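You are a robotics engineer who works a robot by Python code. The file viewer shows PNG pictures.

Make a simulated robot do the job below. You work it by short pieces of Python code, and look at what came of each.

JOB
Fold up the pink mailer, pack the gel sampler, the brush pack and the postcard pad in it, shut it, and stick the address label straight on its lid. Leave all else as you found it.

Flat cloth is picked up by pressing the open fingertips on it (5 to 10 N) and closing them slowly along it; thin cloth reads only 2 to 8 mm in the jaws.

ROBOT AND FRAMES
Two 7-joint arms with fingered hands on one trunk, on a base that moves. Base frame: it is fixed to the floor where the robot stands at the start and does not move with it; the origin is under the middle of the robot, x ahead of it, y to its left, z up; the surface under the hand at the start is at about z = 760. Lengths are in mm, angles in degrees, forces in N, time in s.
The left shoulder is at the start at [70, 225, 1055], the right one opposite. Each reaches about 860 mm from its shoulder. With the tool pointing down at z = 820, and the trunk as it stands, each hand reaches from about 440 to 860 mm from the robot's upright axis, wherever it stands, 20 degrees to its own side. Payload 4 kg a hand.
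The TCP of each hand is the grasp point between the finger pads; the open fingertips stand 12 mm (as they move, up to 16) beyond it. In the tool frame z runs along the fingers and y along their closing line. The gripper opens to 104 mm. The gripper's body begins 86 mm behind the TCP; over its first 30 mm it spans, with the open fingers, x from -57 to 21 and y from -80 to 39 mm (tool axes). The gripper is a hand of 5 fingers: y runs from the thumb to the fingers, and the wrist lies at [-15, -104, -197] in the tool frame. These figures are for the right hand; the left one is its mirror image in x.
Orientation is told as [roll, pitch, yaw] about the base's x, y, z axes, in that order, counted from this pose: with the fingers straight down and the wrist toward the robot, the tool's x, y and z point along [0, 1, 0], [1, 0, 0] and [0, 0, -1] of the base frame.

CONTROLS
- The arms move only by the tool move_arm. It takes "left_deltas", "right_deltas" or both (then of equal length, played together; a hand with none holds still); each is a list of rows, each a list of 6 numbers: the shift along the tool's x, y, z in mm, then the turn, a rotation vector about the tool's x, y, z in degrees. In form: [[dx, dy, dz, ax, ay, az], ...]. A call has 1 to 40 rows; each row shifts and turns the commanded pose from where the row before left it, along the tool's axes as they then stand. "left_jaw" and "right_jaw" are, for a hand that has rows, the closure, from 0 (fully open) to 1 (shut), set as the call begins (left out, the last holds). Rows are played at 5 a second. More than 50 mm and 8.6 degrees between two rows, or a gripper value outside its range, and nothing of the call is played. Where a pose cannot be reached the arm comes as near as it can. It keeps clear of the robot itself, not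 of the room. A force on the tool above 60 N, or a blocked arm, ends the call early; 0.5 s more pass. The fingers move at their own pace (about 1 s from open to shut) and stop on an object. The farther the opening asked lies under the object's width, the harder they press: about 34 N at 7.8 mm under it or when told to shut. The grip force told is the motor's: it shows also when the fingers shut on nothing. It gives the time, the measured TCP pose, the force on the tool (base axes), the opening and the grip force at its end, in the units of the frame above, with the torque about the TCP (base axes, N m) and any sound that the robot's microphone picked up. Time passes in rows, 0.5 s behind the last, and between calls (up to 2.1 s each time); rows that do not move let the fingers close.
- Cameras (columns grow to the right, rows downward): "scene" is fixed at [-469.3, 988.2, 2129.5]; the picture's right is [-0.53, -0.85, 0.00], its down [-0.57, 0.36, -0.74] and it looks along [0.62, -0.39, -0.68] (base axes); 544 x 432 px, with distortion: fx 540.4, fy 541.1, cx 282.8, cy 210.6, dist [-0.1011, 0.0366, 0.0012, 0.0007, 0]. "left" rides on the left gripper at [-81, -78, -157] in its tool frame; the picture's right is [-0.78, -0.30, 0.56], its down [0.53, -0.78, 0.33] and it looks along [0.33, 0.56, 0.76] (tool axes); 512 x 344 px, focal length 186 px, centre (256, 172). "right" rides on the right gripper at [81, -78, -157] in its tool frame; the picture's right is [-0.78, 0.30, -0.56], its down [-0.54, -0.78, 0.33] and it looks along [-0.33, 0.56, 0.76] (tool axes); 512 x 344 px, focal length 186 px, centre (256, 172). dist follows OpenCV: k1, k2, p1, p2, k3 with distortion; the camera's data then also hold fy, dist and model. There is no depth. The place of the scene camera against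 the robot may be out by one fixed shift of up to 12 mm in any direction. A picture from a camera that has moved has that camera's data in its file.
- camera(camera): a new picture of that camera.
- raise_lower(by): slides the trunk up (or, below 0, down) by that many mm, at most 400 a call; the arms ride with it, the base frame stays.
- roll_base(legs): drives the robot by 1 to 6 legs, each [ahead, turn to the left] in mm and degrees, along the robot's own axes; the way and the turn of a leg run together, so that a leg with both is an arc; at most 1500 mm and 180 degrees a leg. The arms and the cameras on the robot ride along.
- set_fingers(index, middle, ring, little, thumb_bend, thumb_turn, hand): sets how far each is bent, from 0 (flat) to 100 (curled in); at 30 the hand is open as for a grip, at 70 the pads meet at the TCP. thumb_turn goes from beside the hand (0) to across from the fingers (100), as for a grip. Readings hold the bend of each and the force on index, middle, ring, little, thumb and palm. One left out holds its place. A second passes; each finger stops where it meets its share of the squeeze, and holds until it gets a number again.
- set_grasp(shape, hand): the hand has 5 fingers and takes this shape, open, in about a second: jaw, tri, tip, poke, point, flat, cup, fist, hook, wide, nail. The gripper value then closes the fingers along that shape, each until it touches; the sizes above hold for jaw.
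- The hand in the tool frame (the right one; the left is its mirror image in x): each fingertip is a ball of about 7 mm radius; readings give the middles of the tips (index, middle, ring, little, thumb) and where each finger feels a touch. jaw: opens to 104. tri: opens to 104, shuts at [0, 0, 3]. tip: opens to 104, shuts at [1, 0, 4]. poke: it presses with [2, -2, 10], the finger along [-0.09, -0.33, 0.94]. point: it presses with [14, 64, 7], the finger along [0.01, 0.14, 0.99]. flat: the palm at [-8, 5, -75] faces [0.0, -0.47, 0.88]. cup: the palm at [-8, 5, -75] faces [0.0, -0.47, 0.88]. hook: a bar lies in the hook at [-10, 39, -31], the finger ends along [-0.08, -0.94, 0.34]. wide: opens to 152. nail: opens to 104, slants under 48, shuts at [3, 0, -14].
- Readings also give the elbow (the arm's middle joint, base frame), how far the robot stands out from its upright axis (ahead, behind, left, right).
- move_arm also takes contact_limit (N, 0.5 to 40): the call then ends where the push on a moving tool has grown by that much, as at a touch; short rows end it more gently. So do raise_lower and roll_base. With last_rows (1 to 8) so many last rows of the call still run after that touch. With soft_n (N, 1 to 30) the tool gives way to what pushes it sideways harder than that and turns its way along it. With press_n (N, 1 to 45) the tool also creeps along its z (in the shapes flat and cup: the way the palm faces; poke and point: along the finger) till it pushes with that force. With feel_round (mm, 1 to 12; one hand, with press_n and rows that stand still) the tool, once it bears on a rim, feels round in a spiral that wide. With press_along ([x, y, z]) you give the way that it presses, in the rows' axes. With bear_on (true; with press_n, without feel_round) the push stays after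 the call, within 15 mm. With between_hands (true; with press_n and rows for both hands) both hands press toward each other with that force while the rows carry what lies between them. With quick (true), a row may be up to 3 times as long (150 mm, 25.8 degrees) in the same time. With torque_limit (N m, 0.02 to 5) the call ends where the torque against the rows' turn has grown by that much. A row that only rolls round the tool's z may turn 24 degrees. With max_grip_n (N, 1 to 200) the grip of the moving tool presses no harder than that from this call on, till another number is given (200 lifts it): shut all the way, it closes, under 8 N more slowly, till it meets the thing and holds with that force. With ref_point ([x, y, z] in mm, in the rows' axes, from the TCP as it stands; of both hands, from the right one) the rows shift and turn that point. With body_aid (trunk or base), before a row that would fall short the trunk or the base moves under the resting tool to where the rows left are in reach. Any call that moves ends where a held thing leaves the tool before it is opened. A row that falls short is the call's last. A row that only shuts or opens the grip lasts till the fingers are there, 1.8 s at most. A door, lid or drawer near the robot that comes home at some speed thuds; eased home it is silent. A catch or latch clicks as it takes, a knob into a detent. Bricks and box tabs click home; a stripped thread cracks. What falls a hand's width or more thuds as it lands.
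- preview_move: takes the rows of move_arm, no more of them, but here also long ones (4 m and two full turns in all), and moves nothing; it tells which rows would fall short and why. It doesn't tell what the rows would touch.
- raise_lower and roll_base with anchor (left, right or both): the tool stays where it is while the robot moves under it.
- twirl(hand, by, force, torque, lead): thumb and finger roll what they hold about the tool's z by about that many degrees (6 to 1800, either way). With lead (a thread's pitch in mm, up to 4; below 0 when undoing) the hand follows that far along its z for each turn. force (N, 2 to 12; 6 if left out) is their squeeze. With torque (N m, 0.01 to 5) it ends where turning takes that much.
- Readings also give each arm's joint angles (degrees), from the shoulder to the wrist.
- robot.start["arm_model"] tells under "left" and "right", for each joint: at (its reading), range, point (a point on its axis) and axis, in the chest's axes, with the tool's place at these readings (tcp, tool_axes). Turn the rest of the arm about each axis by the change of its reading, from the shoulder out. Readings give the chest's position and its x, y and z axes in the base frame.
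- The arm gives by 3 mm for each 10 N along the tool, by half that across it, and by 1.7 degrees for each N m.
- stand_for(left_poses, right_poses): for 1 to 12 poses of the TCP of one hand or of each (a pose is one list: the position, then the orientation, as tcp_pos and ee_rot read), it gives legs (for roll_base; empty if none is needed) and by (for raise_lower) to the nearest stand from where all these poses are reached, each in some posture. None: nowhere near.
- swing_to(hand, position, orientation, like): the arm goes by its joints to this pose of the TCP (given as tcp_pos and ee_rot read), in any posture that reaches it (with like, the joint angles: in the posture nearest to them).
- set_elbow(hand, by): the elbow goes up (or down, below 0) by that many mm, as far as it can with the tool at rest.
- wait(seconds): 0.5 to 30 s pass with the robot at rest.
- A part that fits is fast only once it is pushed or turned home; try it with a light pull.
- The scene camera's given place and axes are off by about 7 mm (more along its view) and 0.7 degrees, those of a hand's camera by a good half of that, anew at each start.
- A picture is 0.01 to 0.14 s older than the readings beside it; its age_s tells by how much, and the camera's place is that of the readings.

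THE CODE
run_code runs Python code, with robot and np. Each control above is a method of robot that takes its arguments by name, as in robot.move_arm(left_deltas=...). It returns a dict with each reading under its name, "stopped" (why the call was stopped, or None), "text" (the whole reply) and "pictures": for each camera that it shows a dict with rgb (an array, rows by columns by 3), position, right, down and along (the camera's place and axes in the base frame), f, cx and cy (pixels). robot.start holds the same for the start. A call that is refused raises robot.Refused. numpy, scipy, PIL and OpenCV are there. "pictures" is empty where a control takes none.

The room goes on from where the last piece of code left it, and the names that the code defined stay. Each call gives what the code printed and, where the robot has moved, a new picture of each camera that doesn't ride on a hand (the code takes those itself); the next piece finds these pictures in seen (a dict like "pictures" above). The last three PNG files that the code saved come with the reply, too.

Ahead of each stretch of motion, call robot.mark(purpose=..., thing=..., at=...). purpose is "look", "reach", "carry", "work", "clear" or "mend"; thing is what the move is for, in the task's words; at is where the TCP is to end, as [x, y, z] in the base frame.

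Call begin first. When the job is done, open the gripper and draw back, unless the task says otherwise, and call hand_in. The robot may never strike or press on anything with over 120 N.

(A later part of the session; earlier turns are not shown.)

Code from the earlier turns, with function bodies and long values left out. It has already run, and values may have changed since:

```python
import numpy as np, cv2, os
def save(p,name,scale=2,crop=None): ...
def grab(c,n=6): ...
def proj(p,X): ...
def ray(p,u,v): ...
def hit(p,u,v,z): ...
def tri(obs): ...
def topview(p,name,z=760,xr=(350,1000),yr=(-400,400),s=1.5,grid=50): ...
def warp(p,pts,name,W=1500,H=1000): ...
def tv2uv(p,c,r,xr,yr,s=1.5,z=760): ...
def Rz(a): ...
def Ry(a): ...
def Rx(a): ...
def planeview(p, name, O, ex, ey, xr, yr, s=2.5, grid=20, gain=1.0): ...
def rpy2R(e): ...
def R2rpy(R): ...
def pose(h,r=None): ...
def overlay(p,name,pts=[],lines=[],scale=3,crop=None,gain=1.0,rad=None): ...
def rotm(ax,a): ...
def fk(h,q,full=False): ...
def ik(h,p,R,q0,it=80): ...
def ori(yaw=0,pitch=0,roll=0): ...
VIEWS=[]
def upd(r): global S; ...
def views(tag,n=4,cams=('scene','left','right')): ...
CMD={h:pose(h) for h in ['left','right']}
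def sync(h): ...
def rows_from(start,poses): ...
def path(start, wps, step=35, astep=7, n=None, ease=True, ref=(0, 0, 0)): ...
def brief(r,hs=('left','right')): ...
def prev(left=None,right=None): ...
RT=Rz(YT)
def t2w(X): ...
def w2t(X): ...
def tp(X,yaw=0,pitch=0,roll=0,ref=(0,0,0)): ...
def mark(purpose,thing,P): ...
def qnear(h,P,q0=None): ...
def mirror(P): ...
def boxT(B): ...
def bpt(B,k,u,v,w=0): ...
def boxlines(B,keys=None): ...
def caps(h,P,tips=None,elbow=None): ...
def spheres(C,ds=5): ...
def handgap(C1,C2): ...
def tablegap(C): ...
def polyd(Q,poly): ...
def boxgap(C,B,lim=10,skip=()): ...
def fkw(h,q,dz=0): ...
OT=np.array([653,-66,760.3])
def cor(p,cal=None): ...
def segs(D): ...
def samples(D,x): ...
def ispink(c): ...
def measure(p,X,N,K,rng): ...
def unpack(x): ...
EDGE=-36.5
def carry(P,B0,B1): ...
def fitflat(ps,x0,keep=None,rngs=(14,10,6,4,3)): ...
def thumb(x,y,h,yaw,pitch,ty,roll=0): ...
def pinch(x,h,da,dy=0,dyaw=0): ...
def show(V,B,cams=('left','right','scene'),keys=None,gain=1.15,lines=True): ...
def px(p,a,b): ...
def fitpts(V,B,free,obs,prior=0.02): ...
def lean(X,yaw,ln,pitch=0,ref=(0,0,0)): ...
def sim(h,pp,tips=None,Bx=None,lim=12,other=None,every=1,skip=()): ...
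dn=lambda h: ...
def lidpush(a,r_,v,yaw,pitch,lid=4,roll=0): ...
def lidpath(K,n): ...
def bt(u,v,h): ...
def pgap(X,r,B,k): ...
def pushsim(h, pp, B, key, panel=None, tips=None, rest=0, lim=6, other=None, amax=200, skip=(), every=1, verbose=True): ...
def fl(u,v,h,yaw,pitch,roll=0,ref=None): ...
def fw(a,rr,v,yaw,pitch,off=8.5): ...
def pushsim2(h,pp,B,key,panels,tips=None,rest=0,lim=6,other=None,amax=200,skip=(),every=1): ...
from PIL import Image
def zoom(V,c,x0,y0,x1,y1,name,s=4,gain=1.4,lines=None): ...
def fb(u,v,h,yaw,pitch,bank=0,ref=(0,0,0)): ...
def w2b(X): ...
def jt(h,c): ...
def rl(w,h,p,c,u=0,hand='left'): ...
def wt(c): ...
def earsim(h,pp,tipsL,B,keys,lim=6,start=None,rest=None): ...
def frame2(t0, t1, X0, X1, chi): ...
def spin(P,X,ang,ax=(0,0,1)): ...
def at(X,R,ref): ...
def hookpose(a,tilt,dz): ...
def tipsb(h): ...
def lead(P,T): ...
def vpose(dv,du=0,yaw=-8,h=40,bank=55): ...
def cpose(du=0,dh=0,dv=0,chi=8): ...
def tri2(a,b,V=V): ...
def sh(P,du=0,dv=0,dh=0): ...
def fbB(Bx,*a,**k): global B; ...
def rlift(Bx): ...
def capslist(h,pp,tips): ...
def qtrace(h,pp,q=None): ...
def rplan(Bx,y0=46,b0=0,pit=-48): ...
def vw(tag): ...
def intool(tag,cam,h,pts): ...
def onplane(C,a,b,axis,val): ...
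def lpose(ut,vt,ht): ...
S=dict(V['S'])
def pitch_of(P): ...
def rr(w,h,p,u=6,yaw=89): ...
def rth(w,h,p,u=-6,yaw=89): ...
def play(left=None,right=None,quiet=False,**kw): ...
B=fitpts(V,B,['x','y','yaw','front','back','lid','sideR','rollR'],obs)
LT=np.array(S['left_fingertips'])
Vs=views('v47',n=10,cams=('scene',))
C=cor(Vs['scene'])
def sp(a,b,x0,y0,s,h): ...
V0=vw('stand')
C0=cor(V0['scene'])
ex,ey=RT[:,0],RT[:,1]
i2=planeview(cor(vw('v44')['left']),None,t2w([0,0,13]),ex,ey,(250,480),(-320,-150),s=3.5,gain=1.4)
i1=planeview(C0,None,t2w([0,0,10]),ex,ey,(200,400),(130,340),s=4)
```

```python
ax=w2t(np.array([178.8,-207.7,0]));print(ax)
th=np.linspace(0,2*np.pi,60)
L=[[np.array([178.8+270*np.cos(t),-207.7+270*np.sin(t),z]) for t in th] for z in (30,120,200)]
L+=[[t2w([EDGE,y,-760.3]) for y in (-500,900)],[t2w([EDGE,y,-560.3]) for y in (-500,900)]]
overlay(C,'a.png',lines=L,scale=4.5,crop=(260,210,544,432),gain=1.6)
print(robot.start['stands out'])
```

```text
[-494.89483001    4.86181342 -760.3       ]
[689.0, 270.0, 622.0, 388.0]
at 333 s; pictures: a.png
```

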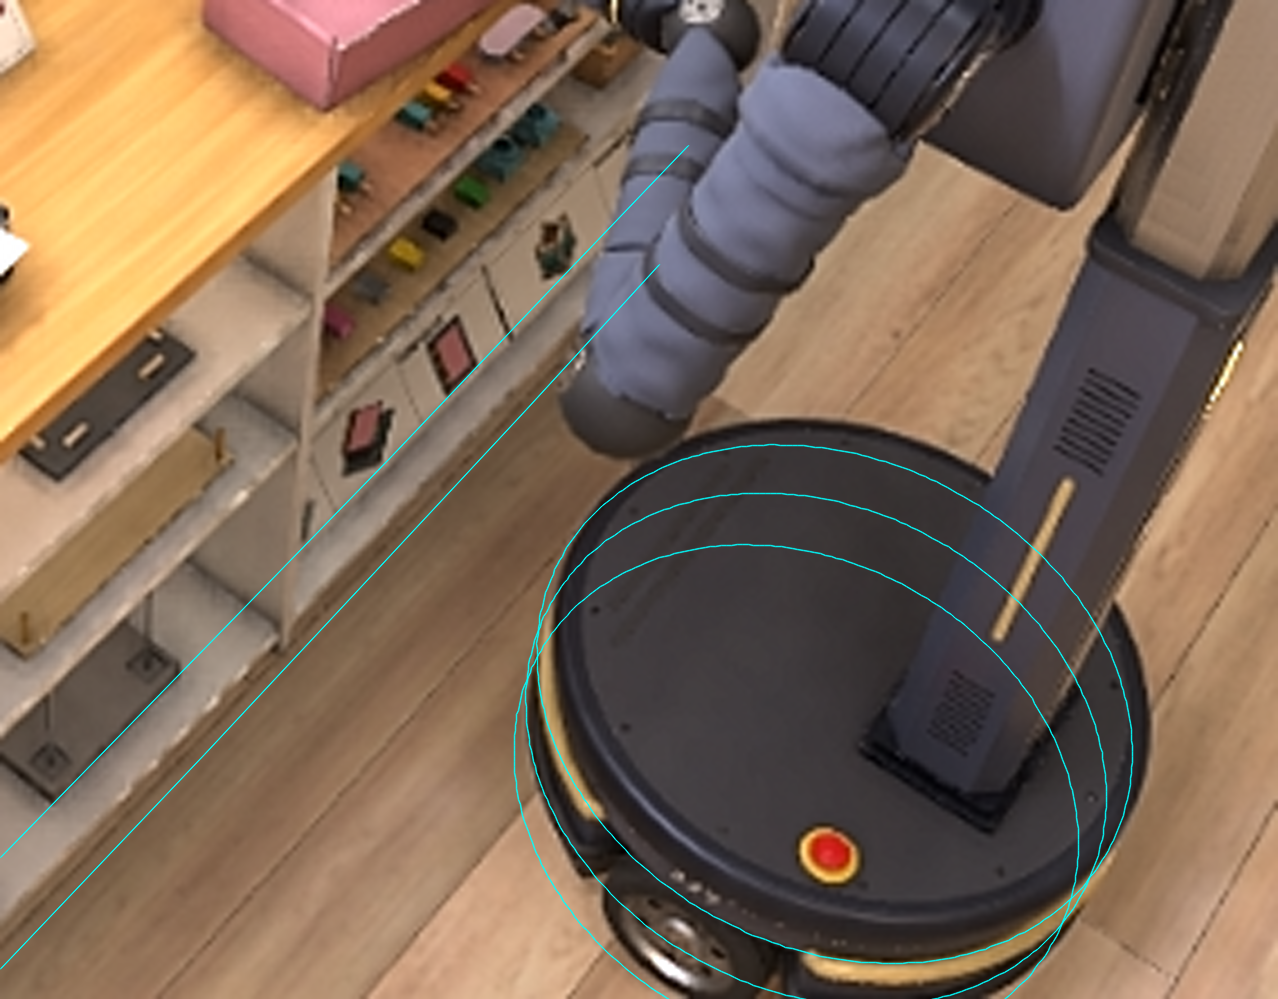

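```python
def ikw(h,P,q0,adv=0,dz=0,it=80):
    C_=np.array(S['chest axes']).T;c=np.array(S['chest position'])+C_[:,0]*adv+[0,0,dz]
    q,e1,e2,el=ik(h,C_.T@(P[0]-c),C_.T@P[1],q0,it=it);return q,e1+e2,c+C_@el
def gp(X,yaw,pitch=0,bank=0,ref=(0,0,0)):
    # bank: turn about the closing axis; >0 swings the fingers to the hand's left
    R=RT@Rz(yaw)@Rx(bank)@ori(0,pitch,0);return t2w(X)-R@np.array(ref,float),R
qL=[40,36,-53,102,45,-60,12];qR=S['right_joint angles']
for adv in (150,):
  for y,p,b in [(783,0,0),(783,0,12),(783,-6,15),(783,0,20),(775,-6,18),(783,-10,20),(783,0,25)]:
    P=gp((142.5,y,12),-2.3,p,b);q,e,el=ikw('left',P,qL,adv);print('gel',y,p,b,np.round(q),round(e,1),np.round(w2t(el)),np.round(RT.T@P[1][:,2],2))
  for x,p,b in [(362,0,0),(362,0,-20),(362,0,-28),(355,0,-25),(362,8,-22),(362,0,-35)]:
    P=gp((x,-233,12),90,p,b);q,e,el=ikw('right',P,qR,adv);print('brush',x,p,b,np.round(q),round(e,1),np.round(w2t(el)),np.round(RT.T@P[1][:,2],2))
  for x,p,b in [(362,0,0),(362,0,20),(362,0,28)]:
    P=gp((x,-233,12),-90,p,b);q,e,el=ikw('right',P,[40,20,-20,40,0,-60,-100],adv);print('brush-',x,p,b,np.round(q),round(e,1),np.round(w2t(el)),np.round(RT.T@P[1][:,2],2))
  P=gp((306,213,12),14,0,0);q,e,el=ikw('left',P,qL,adv);print('pad',np.round(q),round(e,1),np.round(w2t(el)))
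```

```text
gel 783 0 0 [ 59.  57. -18.   5.  80. -62. -75.] 35.4 [-115.  506.  296.] [ 0.  0. -1.]
gel 783 0 12 [ 53.  58. -23.  13.  84. -52. -73.] 0.0 [-130.  509.  280.] [ 0.01  0.21 -0.98]
gel 783 -6 15 [ 34.  62. -14.  30.  92. -46. -71.] 0.0 [-180.  521.  253.] [ 0.11  0.25 -0.96]
gel 783 0 20 [ 33.  65. -25.  37.  86. -41. -57.] 0.0 [-188.  528.  262.] [ 0.01  0.34 -0.94]
gel 775 -6 18 [ 25.  65. -15.  40.  93. -40. -63.] 0.0 [-206.  529.  252.] [ 0.12  0.3  -0.95]
gel 783 -10 20 [ 21.  63.  -6.  39.  95. -39. -72.] 0.0 [-210.  525.  240.] [ 0.19  0.33 -0.93]
gel 783 0 25 [ 29.  68. -30.  45.  84. -34. -49.] 0.0 [-205.  535.  268.] [ 0.02  0.42 -0.91]
brush 362 0 0 [ 75.  12. -87.   4. -53.  81.  74.] 36.8 [  39. -267.  292.] [ 0.  0. -1.]
brush 362 0 -20 [ 70.  28. -77.  35. -62.  60.  75.] 0.0 [   7. -354.  275.] [ 0.34 -0.   -0.94]
brush 362 0 -28 [ 66.  35. -76.  48. -64.  50.  74.] 0.0 [ -15. -388.  266.] [ 0.47 -0.   -0.88]
brush 355 0 -25 [ 67.  34. -77.  47. -64.  52.  77.] 0.0 [ -13. -387.  269.] [ 0.42 -0.   -0.91]
brush 362 8 -22 [ 71.  31. -81.  46. -73.  53.  87.] 0.0 [   0. -371.  280.] [ 0.37 -0.14 -0.92]
brush 362 0 -35 [ 63.  38. -75.  56. -64.  42.  72.] 0.0 [ -32. -407.  258.] [ 0.57 -0.   -0.82]
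brush- 362 0 0 [  84.    6. -123.   32.   82.  -85. -171.] 112.2 [  49. -235.  327.] [ 0.  0. -1.]
brush- 362 0 20 [  92.    9. -141.   55.   82.  -67. -171.] 60.2 [  51. -254.  372.] [ 0.34  0.   -0.94]
brush- 362 0 28 [  95.    7. -146.   60.   79.  -62. -171.] 39.6 [  51. -247.  384.] [ 0.47  0.   -0.88]
pad [ 48.  29. -52.  82.  23. -74.  54.] 0.0 [-54. 378. 185.]
at 333 s; pictures: none, as the robot has not moved
```

```python
Bn=dict(B,x=125,y=-62,yaw=0,rollR=180,sideR=90)
for h,P,q0 in (('left',gp((306,213,12),14,0,0),qL),('left',gp((306,213,12),14,-8,0),qL),('right',gp((360,-233,12),90,0,-21),qR)):
    q,e,el=ikw(h,P,q0,150);print(h,boxgap(caps(h,P,jt(h,0.3),el),Bn,60))
# right hand slides the box
Pr=pose('right');Xb=t2w([B['x'],B['y'],0]);Xn=t2w([Bn['x'],Bn['y'],0])
Pd=spin((CMD['right'][0]+np.array([0,0,1.0]),CMD['right'][1]),Xb,Bn['yaw']-B['yaw']);Pd=(Pd[0]+Xn-Xb,Pd[1])
ppr=[CMD['right']]*5+path(CMD['right'],[Pd],step=16)
print(np.round(qtrace('right',ppr)[-1]),len(ppr))
GEL=gp((142.5,781,12),-2.3,-4,16)
GH=(GEL[0]+RT@np.array([-150-6,-22,75.]),GEL[1])
g1=sh(pose('left'),-6,4,42);g2=gp((-85,90,135),-8,-34,2);g3=gp((-60,430,150),-5,-14,10)
ppl=path(CMD['left'],[g1,g2,g3,GH],step=42,astep=7);print(len(ppl))
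sim('left',ppl,LT,B,lim=20,every=2,other=caps('right',Pr,None,S['right_elbow']))
prev(left=ppl,right=ppr)
```

```text
left lid/cam:56 wingL/cam:24.8 wingL/stalk:44.5 wingL/forearm:55.5 wingL/flange:59.5
left lid/cam:42.4 tuck/cam:58.2 wingL/cam:2.3 wingL/stalk:22.7 wingL/forearm:47.6 wingL/flange:51.6
right 
[ 72.  32. -82.  52. -62.  70.  98.   0.] 19
23
0 [-43 -11  66] [ 11  19 -63 121 -49 -65  64] e0 tab 53.3 thumb front/f0:17.6 front/f2:18.5 front/f3:19.5 earFR/f0:0.9 earFR/f1:15.6 sideR/f0:1.9 sideR/f1:18.6 spineR/f0:-3 spineR/f1:11.1 innerR/f0:-2.1 innerR/f1:10.6 hands 20 f1 f0p
2 [-60  16 115] [ 11  20 -60 133 -41 -72  53] e0 tab 97.9 thumb  hands 42.1 f0 palm
4 [-85  95 135] [  7  29 -49 143 -28 -79  45] e29 tab 137.7 thumb  hands 110.7 f0 palm
6 [-87 169 142] [  2  44 -34 143 -11 -78  47] e80 tab 144.7 f0  hands 172.6 f0 palm
8 [-82 247 146] [ -6  64 -15 143   7 -68  54] e76 tab 145.9 f0  hands 243.3 f0 palm
10 [-73 328 149] [-34  73  21 143  24 -56  49] e12 tab 145.3 f0  hands 318.8 f0 palm
12 [-63 408 150] [-35  65  34 134  44 -56  23] e0 tab 143.8 f0  hands 385.2 cam palm
14 [-54 485 148] [-30  61  38 122  55 -58   5] e0 tab 140.1 f0  hands 434.6 cam palm
16 [-44 562 138] [-25  61  38 108  62 -59  -9] e0 tab 128.9 f0  hands 486.9 cam palm
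18 [-33 638 121] [-17  65  32  91  68 -56 -22] e0 tab 111.4 f0  hands 541.3 cam palm
20 [-21 714 101] [ -3  70  16  71  76 -52 -36] e0 tab 89.5 f0  hands 598.3 cam palm
22 [-14 759  87] [ 17  68   2  54  78 -53 -48] e0 tab 75 f0  hands 633.6 cam palm
preview 23 rows: left hand would fall short: row 5, 6, 7, 8, 9, 10, 11, 12, 13, 14 (row 5: joint 4 at its end (1 is at the shoulder); short by 19.0 mm and 2.0 degrees; another posture of the arm reaches the last pose; with body_aid the robot looks for a place from which the rows are in reach)
left fingertips at the last pose, as now bent (base frame): [[458.0, 663.0, 845.0], [444.0, 675.0, 846.0], [437.0, 689.0, 857.0], [436.0, 699.0, 872.0], [353.0, 641.0, 845.0]]
right fingertips at the last pose, as now bent (base frame): [[812.0, -186.0, 789.0], [827.0, -181.0, 789.0], [842.0, -174.0, 793.0], [856.0, -170.0, 805.0], [823.0, -202.0, 790.0]]
at 333 s; pictures: scene
```

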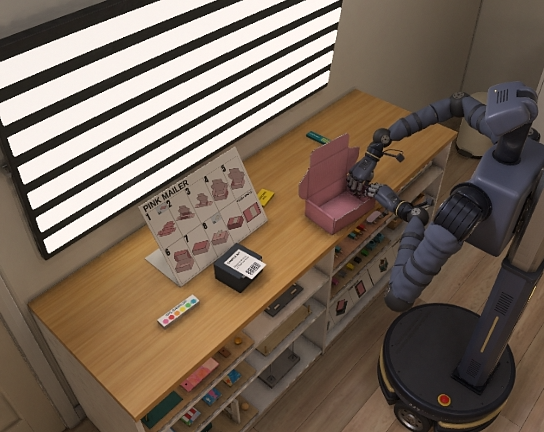

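```python
Bn=dict(B,x=122,y=-78,yaw=0,rollR=180,sideR=90)
for h,P,q0 in (('left',gp((306,213,12),14,0,0),qL),('right',gp((360,-233,12),90,0,-21),qR)):
    q,e,el=ikw(h,P,q0,150);print(h,boxgap(caps(h,P,jt(h,0.3),el),Bn,60))
Xn=t2w([Bn['x'],Bn['y'],0])
Pd=spin((CMD['right'][0]+np.array([0,0,1.0]),CMD['right'][1]),Xb,Bn['yaw']-B['yaw']);Pd=(Pd[0]+Xn-Xb,Pd[1])
ppr=[CMD['right']]*4+path(CMD['right'],[Pd],step=15)
g1=sh(pose('left'),-2,4,44);g2=gp((-18,95,138),-10,-24,2);g25=gp((18,260,150),-8,-10,5);g3=gp((5,480,155),-5,-6,11)
ppl=path(CMD['left'],[g1,g2,g25,g3,GH],step=42,astep=7);print(len(ppl),len(ppr))
sim('left',ppl,LT,B,lim=25,every=2,other=caps('right',Pr,None,S['right_elbow']))
prev(left=ppl,right=ppr)
```

```text
left wingL/cam:32.3 wingL/stalk:52.9
right wingR/cam:51.3
24 19
0 [-43 -11  66] [ 11  19 -63 121 -49 -65  64] e0 tab 53.4 thumb front/f0:17.3 front/f2:18.1 front/f3:19.1 front/f1:22 earFR/f0:0.6 earFR/f1:15.5 sideR/f0:1.7 sideR/f1:18.5 spineR/f0:-3.4 spineR/f1:11 innerR/f0:-2.5 innerR/f1:10.5 hands 20.2 f1 f0p
2 [-42   9 114] [ 14  18 -58 130 -35 -72  51] e0 tab 87.3 thumb  hands 22.9 f0 palm
4 [-20  86 137] [ 20  24 -43 136  -7 -84  40] e0 tab 110.8 thumb  hands 73.3 f0 palm
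6 [ -3 158 144] [ 24  34 -32 135  12 -86  37] e0 tab 121.3 thumb  hands 142.4 f0 palm
8 [ 13 233 149] [ 27  45 -25 130  28 -84  34] e0 tab 130.4 thumb  hands 217.3 f0 palm
10 [ 22 306 152] [ 26  57 -21 124  40 -77  31] e0 tab 136.2 thumb  hands 281.2 cam palm
12 [ 16 382 154] [ 19  70 -16 120  49 -67  27] e0 tab 140.4 thumb  hands 334.4 cam palm
14 [  7 458 155] [  5  85  -8 114  59 -52  24] e0 tab 144.4 thumb  hands 392.5 cam palm
16 [  2 533 152] [  2 101 -18 104  72 -32  18] e0 tab 141 f0  hands 451.3 cam palm
18 [ -3 606 138] [  3 100 -23  92  87 -28  -2] e0 tab 127.2 f0  hands 509.5 cam palm
20 [ -8 679 117] [  7  92 -22  77  97 -32 -24] e0 tab 105.2 f0  hands 567.9 cam palm
22 [-12 745  93] [ 16  79 -17  59  94 -42 -42] e0 tab 80.8 f0  hands 621.5 cam palm
23 [-14 759  87] [ 20  76 -16  54  92 -45 -47] e0 tab 75 f0  hands 633.6 cam palm
preview 24 rows: every row is in reach
left fingertips at the last pose, as now bent (base frame): [[458.0, 663.0, 845.0], [444.0, 675.0, 846.0], [437.0, 689.0, 857.0], [436.0, 699.0, 872.0], [353.0, 641.0, 845.0]]
right fingertips at the last pose, as now bent (base frame): [[814.0, -202.0, 789.0], [829.0, -197.0, 789.0], [843.0, -191.0, 793.0], [858.0, -186.0, 805.0], [825.0, -219.0, 789.0]]
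at 333 s; pictures: scene
```

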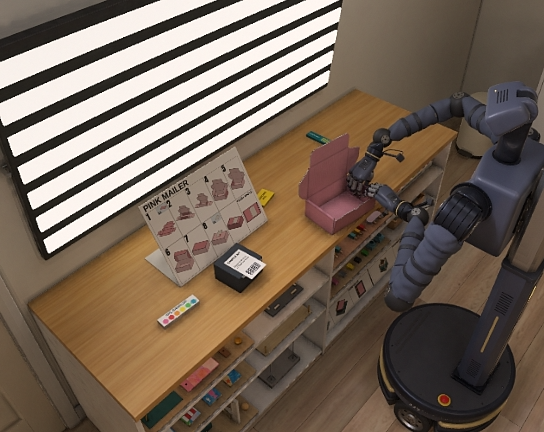

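```python
mark('carry','pink mailer',Pd)
r=play(left=ppl,right=ppr,left_jaw=0.38)
B=dict(Bn);V=views('v48');show(V,B)
```

```text
t 338.2 stopped None
  left tcp [417.3 656.4 846. ] T [-11.5 759.8  85.7] err [ 2.   0.8 -1.3] 0.3 F [1.1 0.3 0.6] w 64.4 ff [0.0, 0.1, 0.1, 0.1, 0.0, 0.0] q [18, 70, -2, 53, 81, -52, -48]
  right tcp [ 820.6 -209.7  793.3] T [ 117.6 -186.8   33. ] err [-1.3  0.4  3. ] 0.4 F [-1.5  1.   2.5] w 6.5 ff [7.6, 3.3, 1.7, 0.1, 11.9, 0.0] q [76, 34, -93, 54, -52, 66, 95]
   right_touch [[6.4, 4.3, 2.4], [-10.9, 4.1, 3.0], [-28.2, 4.2, -0.2], None, [-0.5, -5.4, 2.9]]
   left joints allow a turn about the tool's z of [30.0, -140.0]
   right joints allow a turn about the tool's z of [50.0, -30.0]
at 338 s; pictures: scene, a.png, b.png, c.png
```

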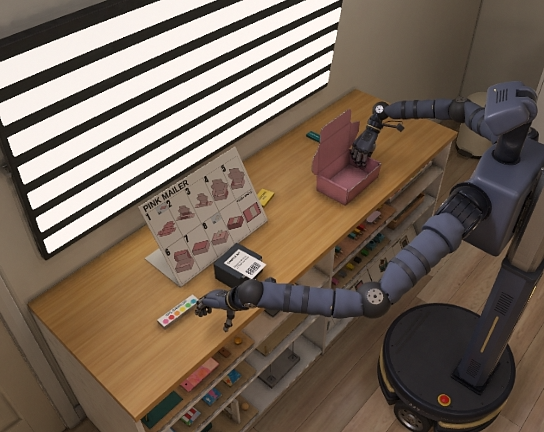

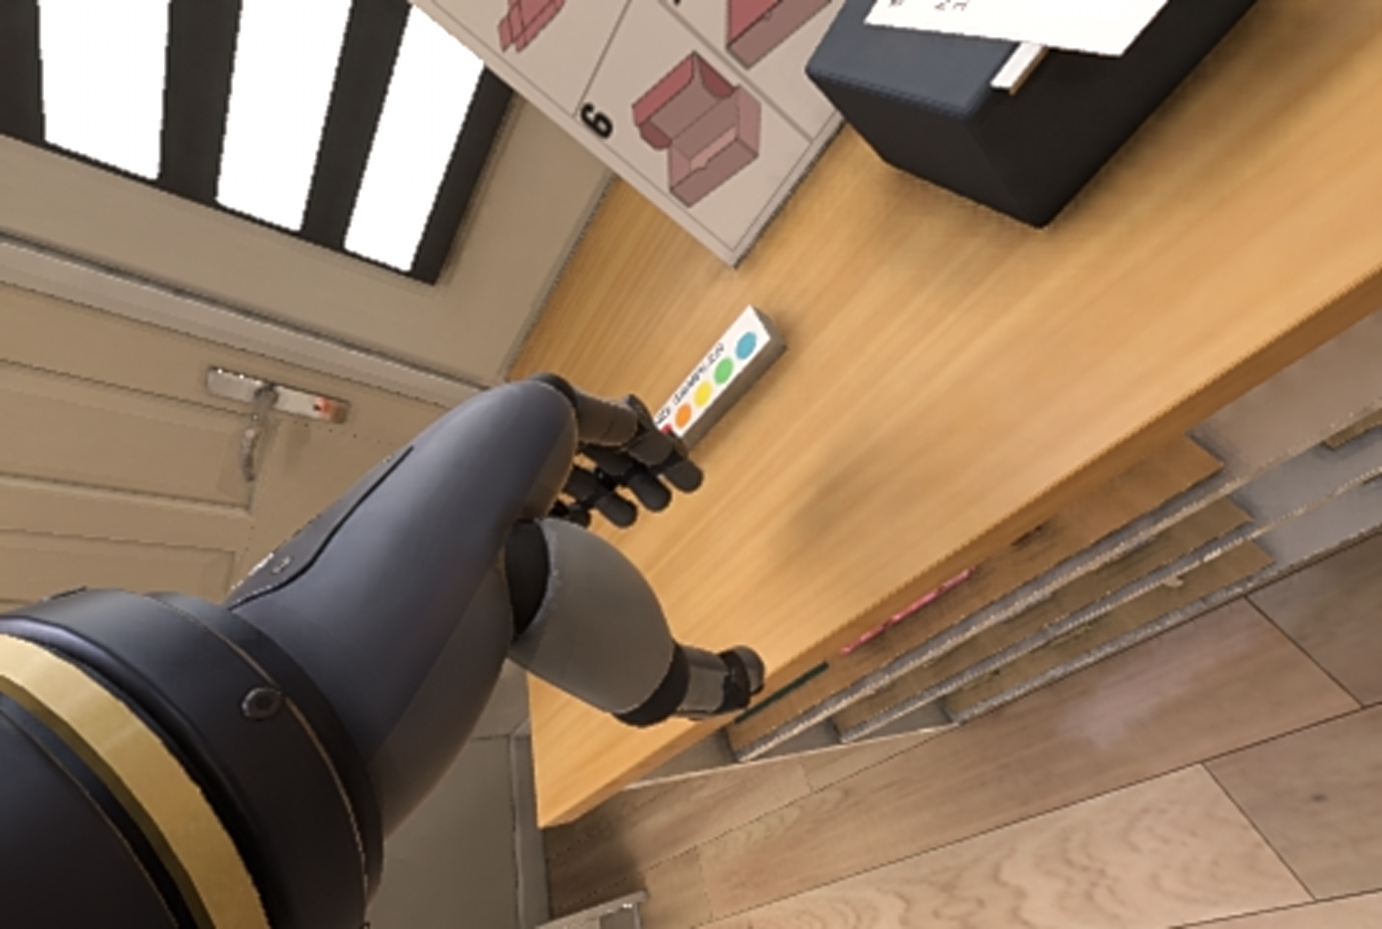

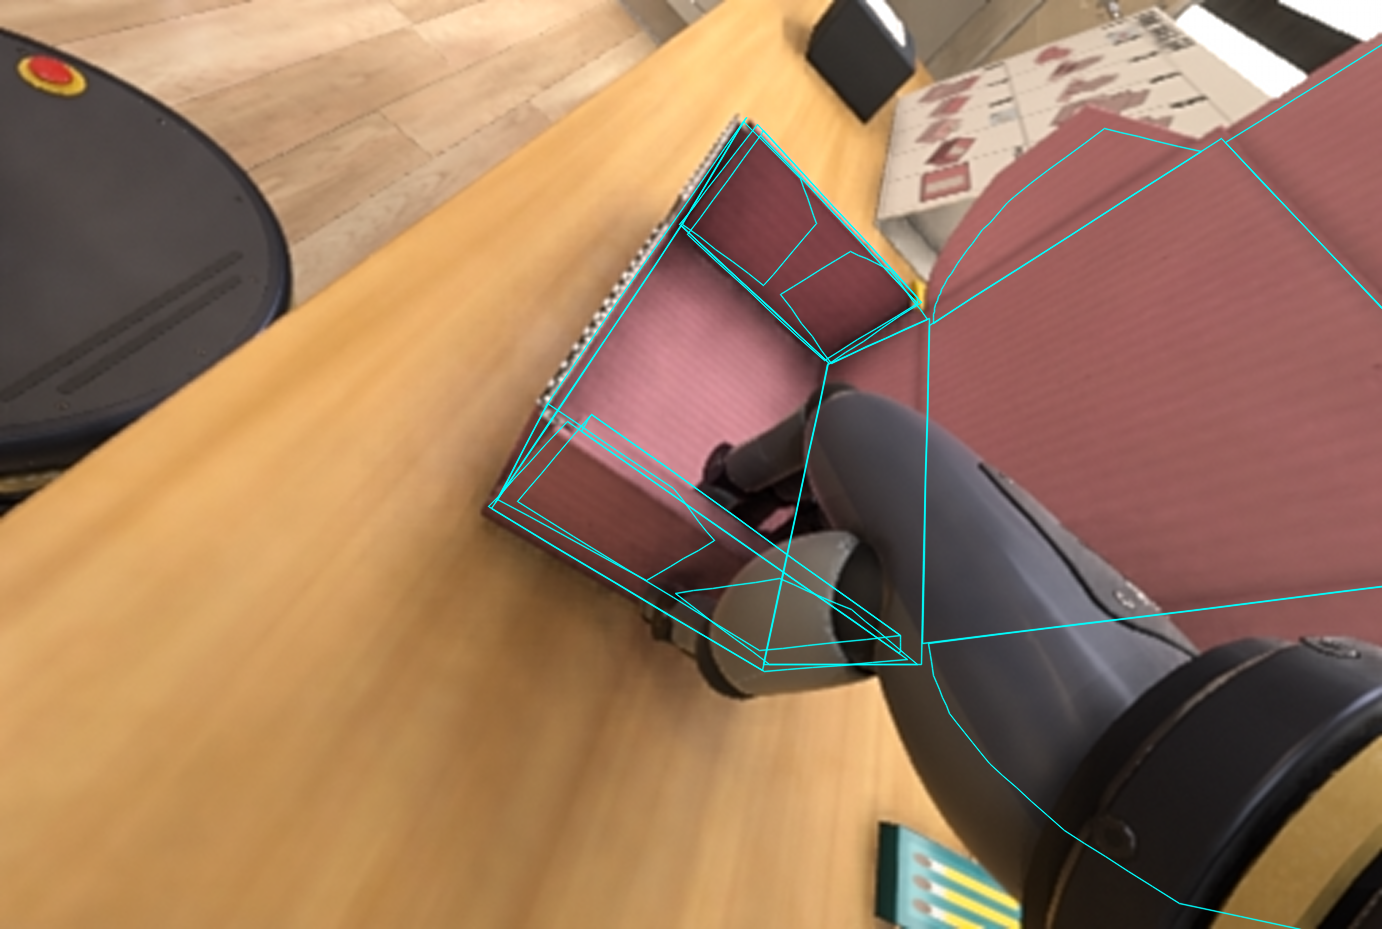

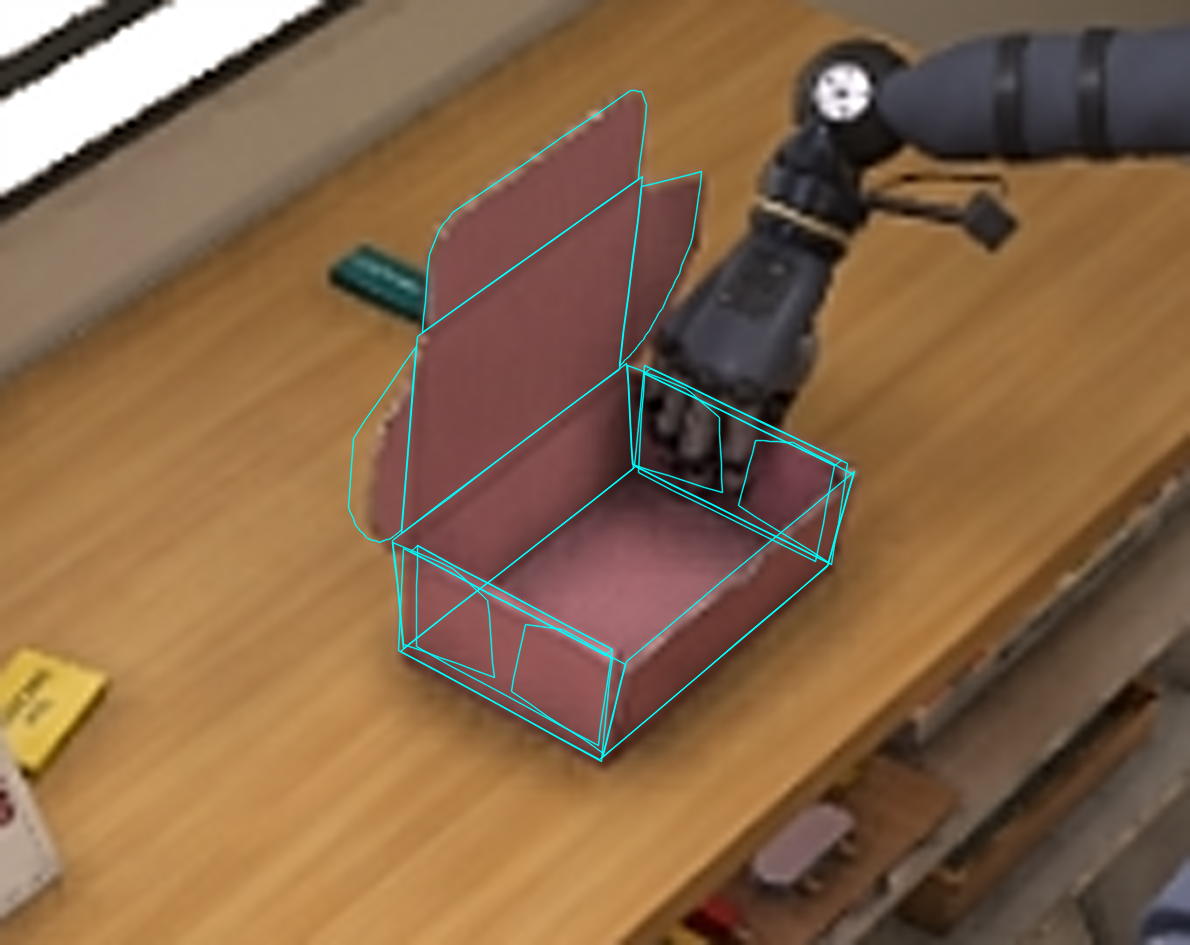

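```python
CL=cor(V['left'])
def hp(Cc,Vc,a,b,h): return w2t(hit(Cc,*px(Vc,a,b),OT[2]+h))
print('bottom',np.round(hp(CL,V['left'],786,347,0),1),np.round(hp(CL,V['left'],692,448,0),1))
for h in (13,15): print(h,[np.round(hp(CL,V['left'],a,b,h),1).tolist() for a,b in [(771,335),(752,306),(680,437)]])
print('printer',np.round(hp(CL,V['left'],1042,229,0),1),np.round(hp(CL,V['left'],886,162,0),1),'card',np.round(hp(CL,V['left'],735,267,0),1))
print('label corner',[np.round(hp(CL,V['left'],1120,54,h),1) for h in (80,84,88)])
CR=cor(V['right']);print('brush',[np.round(hp(CR,V['right'],a,b,h),1) for a,b,h in [(880,823,0),(875,916,0),(897,825,13),(895,927,13),(1000,880,13)]])
W0=gp((168,-345,110),90,0,-14)
r1=sh(pose('right'),-2,2,68);r2=sh(r1,-2,-60,12)
ppr=path(CMD['right'],[r1,r2,W0],step=32)
sim('right',ppr,wt(0.6),B,lim=14)
prev(right=ppr)
```

```text
bottom [124.4 714.8   0. ] [128.2 810.9   0. ]
13 [[127.2, 713.9, 13.0], [159.3, 713.5, 13.0], [130.6, 806.9, 13.0]]
15 [[124.9, 713.2, 15.0], [156.7, 712.9, 15.0], [128.3, 805.3, 15.0]]
printer [ 56.1 599.7   0. ] [162.7 610.    0. ] card [221.  712.2   0. ]
label corner [array([ 18.6, 578.8,  80. ]), array([ 14.9, 580.8,  84. ]), array([ 11.3, 582.8,  88. ])]
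brush [array([ 279.6, -225.1,    0. ]), array([ 280. , -259.2,    0. ]), array([ 274.3, -225.6,   13. ]), array([ 275.9, -260.6,   13. ]), array([ 356. , -226.1,   13. ])]
0 [ 118 -186   45] [ 77  35 -92  56 -54  67  97] e0 tab 33.7 thumb  
1 [ 116 -185   71] [ 79  36 -91  59 -55  69 100] e0 tab 59.8 thumb  
2 [ 116 -185   94] [ 81  37 -89  61 -55  70 102] e0 tab 83.3 thumb  
3 [ 115 -190  105] [ 81  38 -89  61 -56  71 103] e0 tab 93.8 thumb  
4 [ 113 -219  111] [ 82  41 -87  61 -55  74 101] e0 tab 99.9 thumb  
5 [ 114 -248  113] [ 81  42 -87  58 -55  76  98] e0 tab 101.9 thumb  
6 [ 120 -272  113] [ 81  45 -86  59 -56  75  95] e0 tab 102.2 thumb  
7 [ 130 -295  113] [ 80  46 -84  56 -57  75  91] e0 tab 102 f0  
8 [ 145 -319  112] [ 80  46 -83  52 -58  75  86] e0 tab 100.6 f0  
9 [ 160 -336  111] [ 80  44 -82  47 -58  75  81] e0 tab 99 f0  
10 [ 168 -345  110] [ 80  43 -81  43 -58  75  79] e0 tab 98 f0  
preview 11 rows: every row is in reach
right fingertips at the last pose, as now bent (base frame): [[906.0, -339.0, 867.0], [923.0, -334.0, 871.0], [938.0, -329.0, 879.0], [948.0, -325.0, 894.0], [918.0, -355.0, 868.0]]
at 338 s; pictures: scene
```

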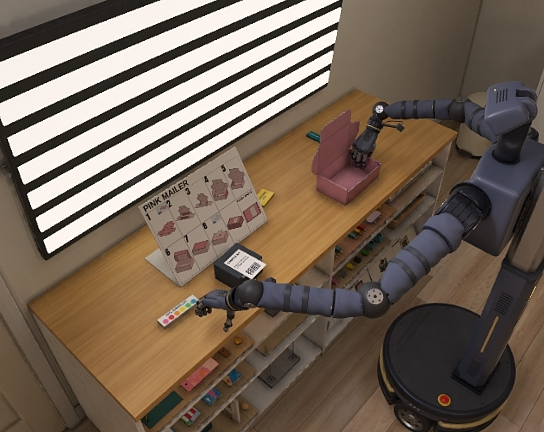

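```python
mark('clear','pink mailer',W0)
r=play(right=[CMD['right']]+ppr,right_jaw=0.58,max_grip_n=20)
if not r['stopped']:
    mark('reach','gel sampler',(pose('left')[0]+RT@np.array([150,0,0.]),None))
    r=upd(robot.roll_base(legs=[[150,0]]));sync('left');sync('right');brief(r);print(S['robot x, y, heading'],S['chest position'])
V=views('v49');show(V,B)
```

```text
t 342.3 stopped None
  left tcp [417.8 656.3 846.4] T [-11.1 759.5  86.1] err [ 2.4  0.5 -0.9] 0.3 F [ 0.   0.8 -0.5] w 64.4 ff [0.0, 0.1, 0.0, 0.0, 0.0, 0.1] q [18, 70, -2, 54, 80, -52, -48]
  right tcp [ 914.  -345.8  872.6] T [ 166.6 -344.5  112.3] err [-1.4  0.5  2.3] 0.3 F [ 0.5 -1.2 -0.3] w 61.7 ff [0.1, 0.0, 0.1, 0.0, 0.1, 0.1] q [82, 44, -88, 43, -53, 74, 78]
   right joints allow a turn about the tool's z of [50.0, -20.0]
t 344.0 stopped None
  left tcp [558.7 704.  846.4] T [137.6 763.4  86.1] err [0. 0. 0.] 0.0 F [-0.2  0.2 -0.5] w 64.4 ff [0.0, 0.0, 0.0, 0.1, 0.0, 0.0] q [19, 70, -2, 53, 80, -52, -48]
  right tcp [1058.9 -296.9  870.2] T [ 319.5 -340.6  109.9] err [0. 0. 0.] 0.0 F [ 0.1  0.5 -0.7] w 61.7 ff [0.1, 0.0, 0.1, 0.1, 0.1, 0.1] q [82, 44, -88, 44, -53, 74, 78]
[319.5, -161.5, 17.9] [321.0, -164.3, 1134.8]
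at 344 s; pictures: scene, a.png, b.png, c.png
```

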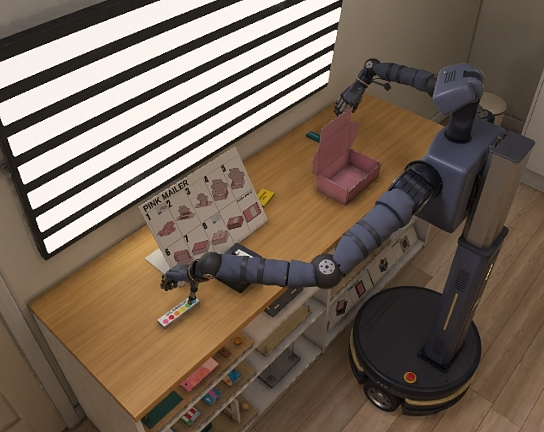

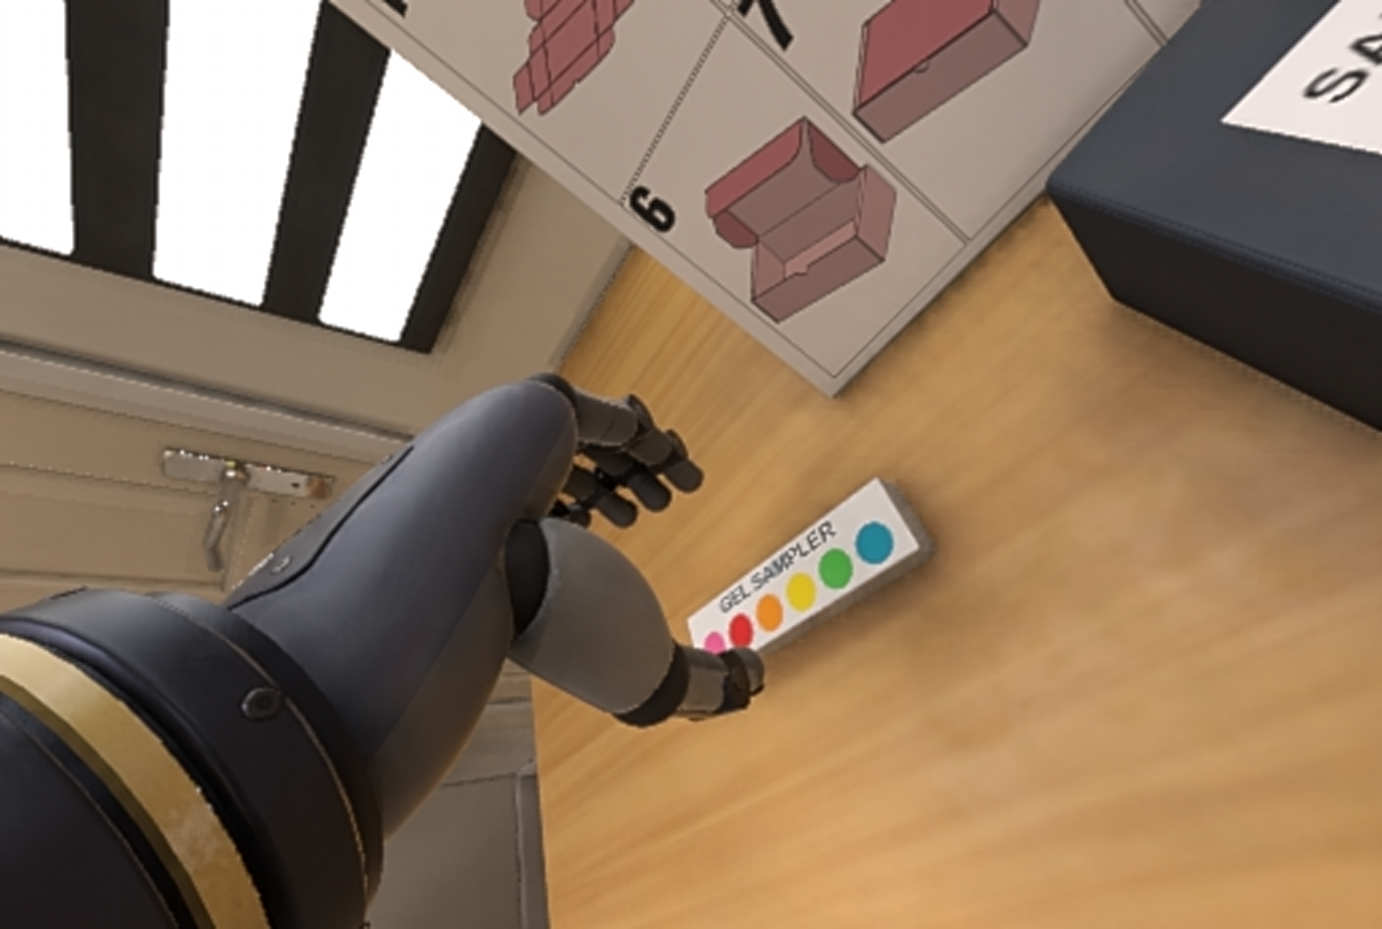

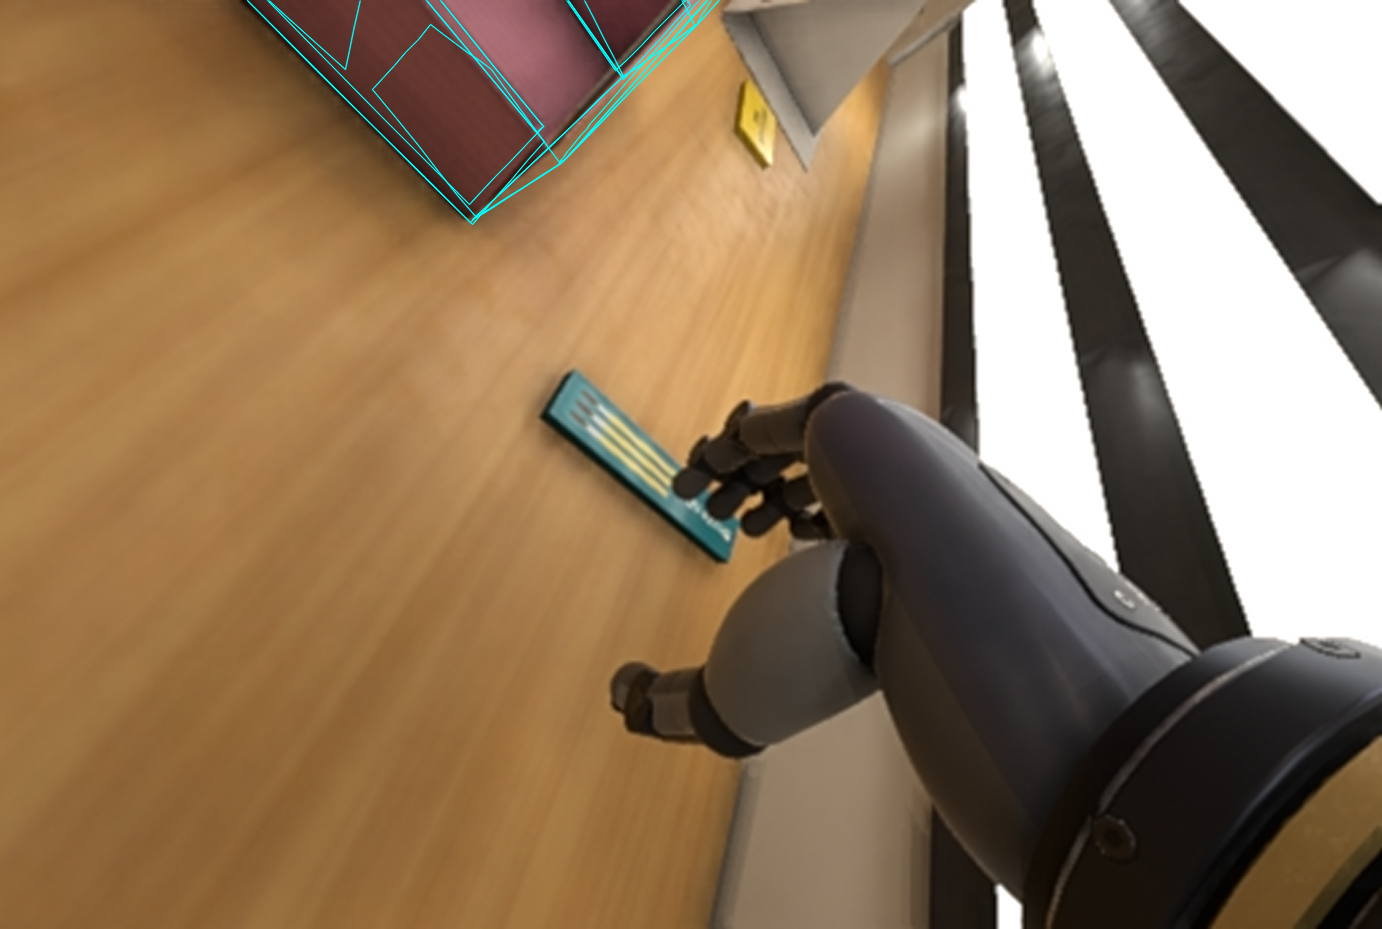

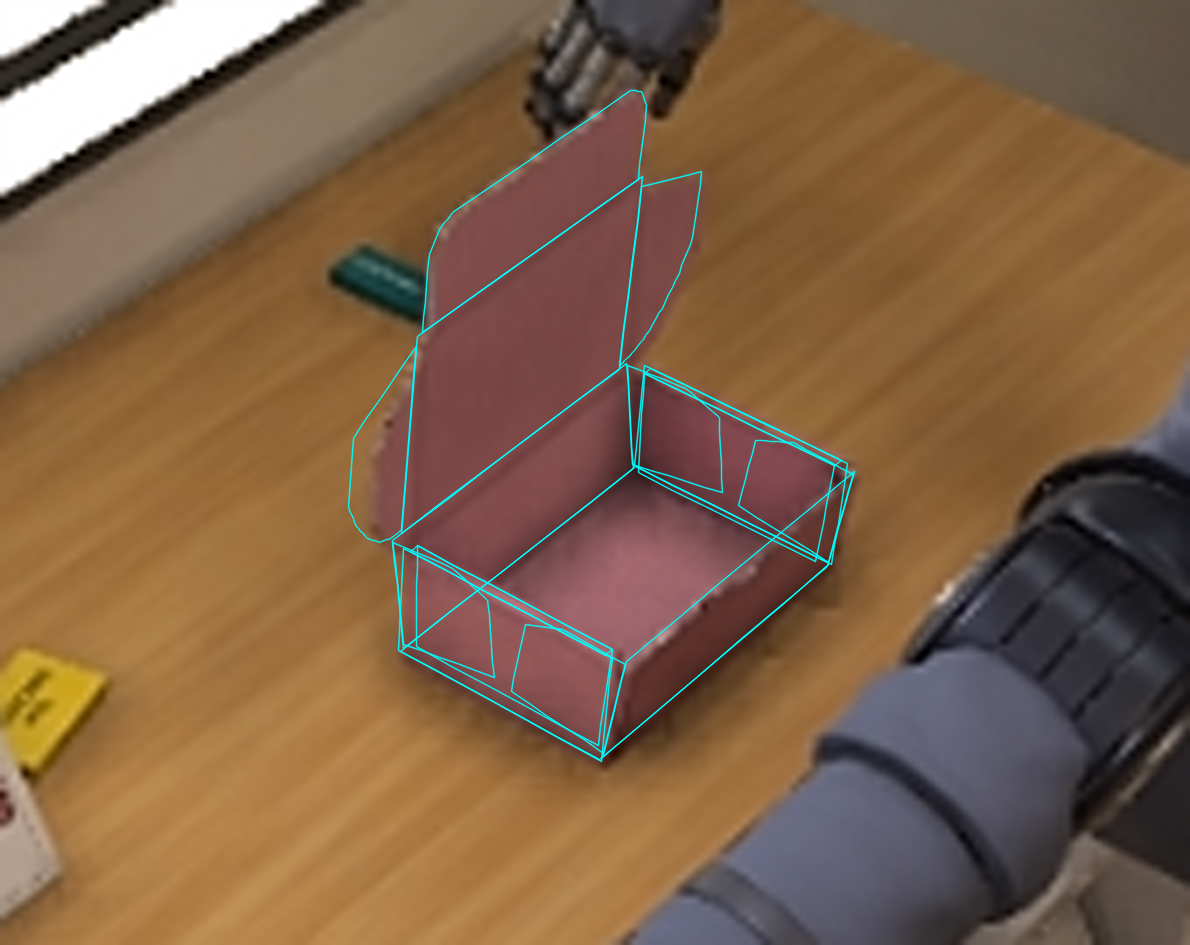

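```python
CL=cor(V['left']);CR=cor(V['right'])
zoom(V,'left',660,450,960,700,'a.png',s=4,gain=1.3)
zoom(V,'right',520,350,770,580,'b.png',s=4,gain=1.5)
print('bottom',np.round(hp(CL,V['left'],937,548,0),1),np.round(hp(CL,V['left'],893,487,0),1))
for h in (12,14,16): print(h,[np.round(hp(CL,V['left'],a,b,h),1).tolist() for a,b in [(919,546),(877,478),(687,621)]])
print('brush bottom',[np.round(hp(CR,V['right'],a,b,0),1) for a,b in [(541,416),(720,563),(568,375)]])
for h in (10,12,14): print(h,[np.round(hp(CR,V['right'],a,b,h),1).tolist() for a,b in [(547,411),(575,372),(729,560)]])
print('pad',[np.round(hp(CR,V['right'],a,b,10),1) for a,b in [(749,82),(741,124),(768,165)]])
```

```text
bottom [122.6 713.8   0. ] [156.4 714.1   0. ]
12 [[123.0, 715.5, 12.0], [158.4, 713.9, 12.0], [166.3, 857.1, 12.0]]
14 [[122.2, 714.8, 14.0], [157.3, 713.2, 14.0], [165.1, 855.0, 14.0]]
16 [[121.5, 714.2, 16.0], [156.1, 712.5, 16.0], [163.9, 852.9, 16.0]]
brush bottom [array([ 280.4, -256.1,    0. ]), array([ 450.2, -254.6,    0. ]), array([ 281. , -221.5,    0. ])]
10 [[278.6, -257.6, 10.0], [280.4, -224.2, 10.0], [448.1, -254.1, 10.0]]
12 [[278.0, -258.9, 12.0], [279.8, -225.8, 12.0], [446.0, -255.5, 12.0]]
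14 [[277.3, -260.2, 14.0], [279.1, -227.4, 14.0], [443.9, -256.8, 14.0]]
pad [array([275.3, 240.1,  10. ]), array([291.4, 163.5,  10. ]), array([340.6, 168.5,  10. ])]
at 344 s; pictures: a.png, b.png
```

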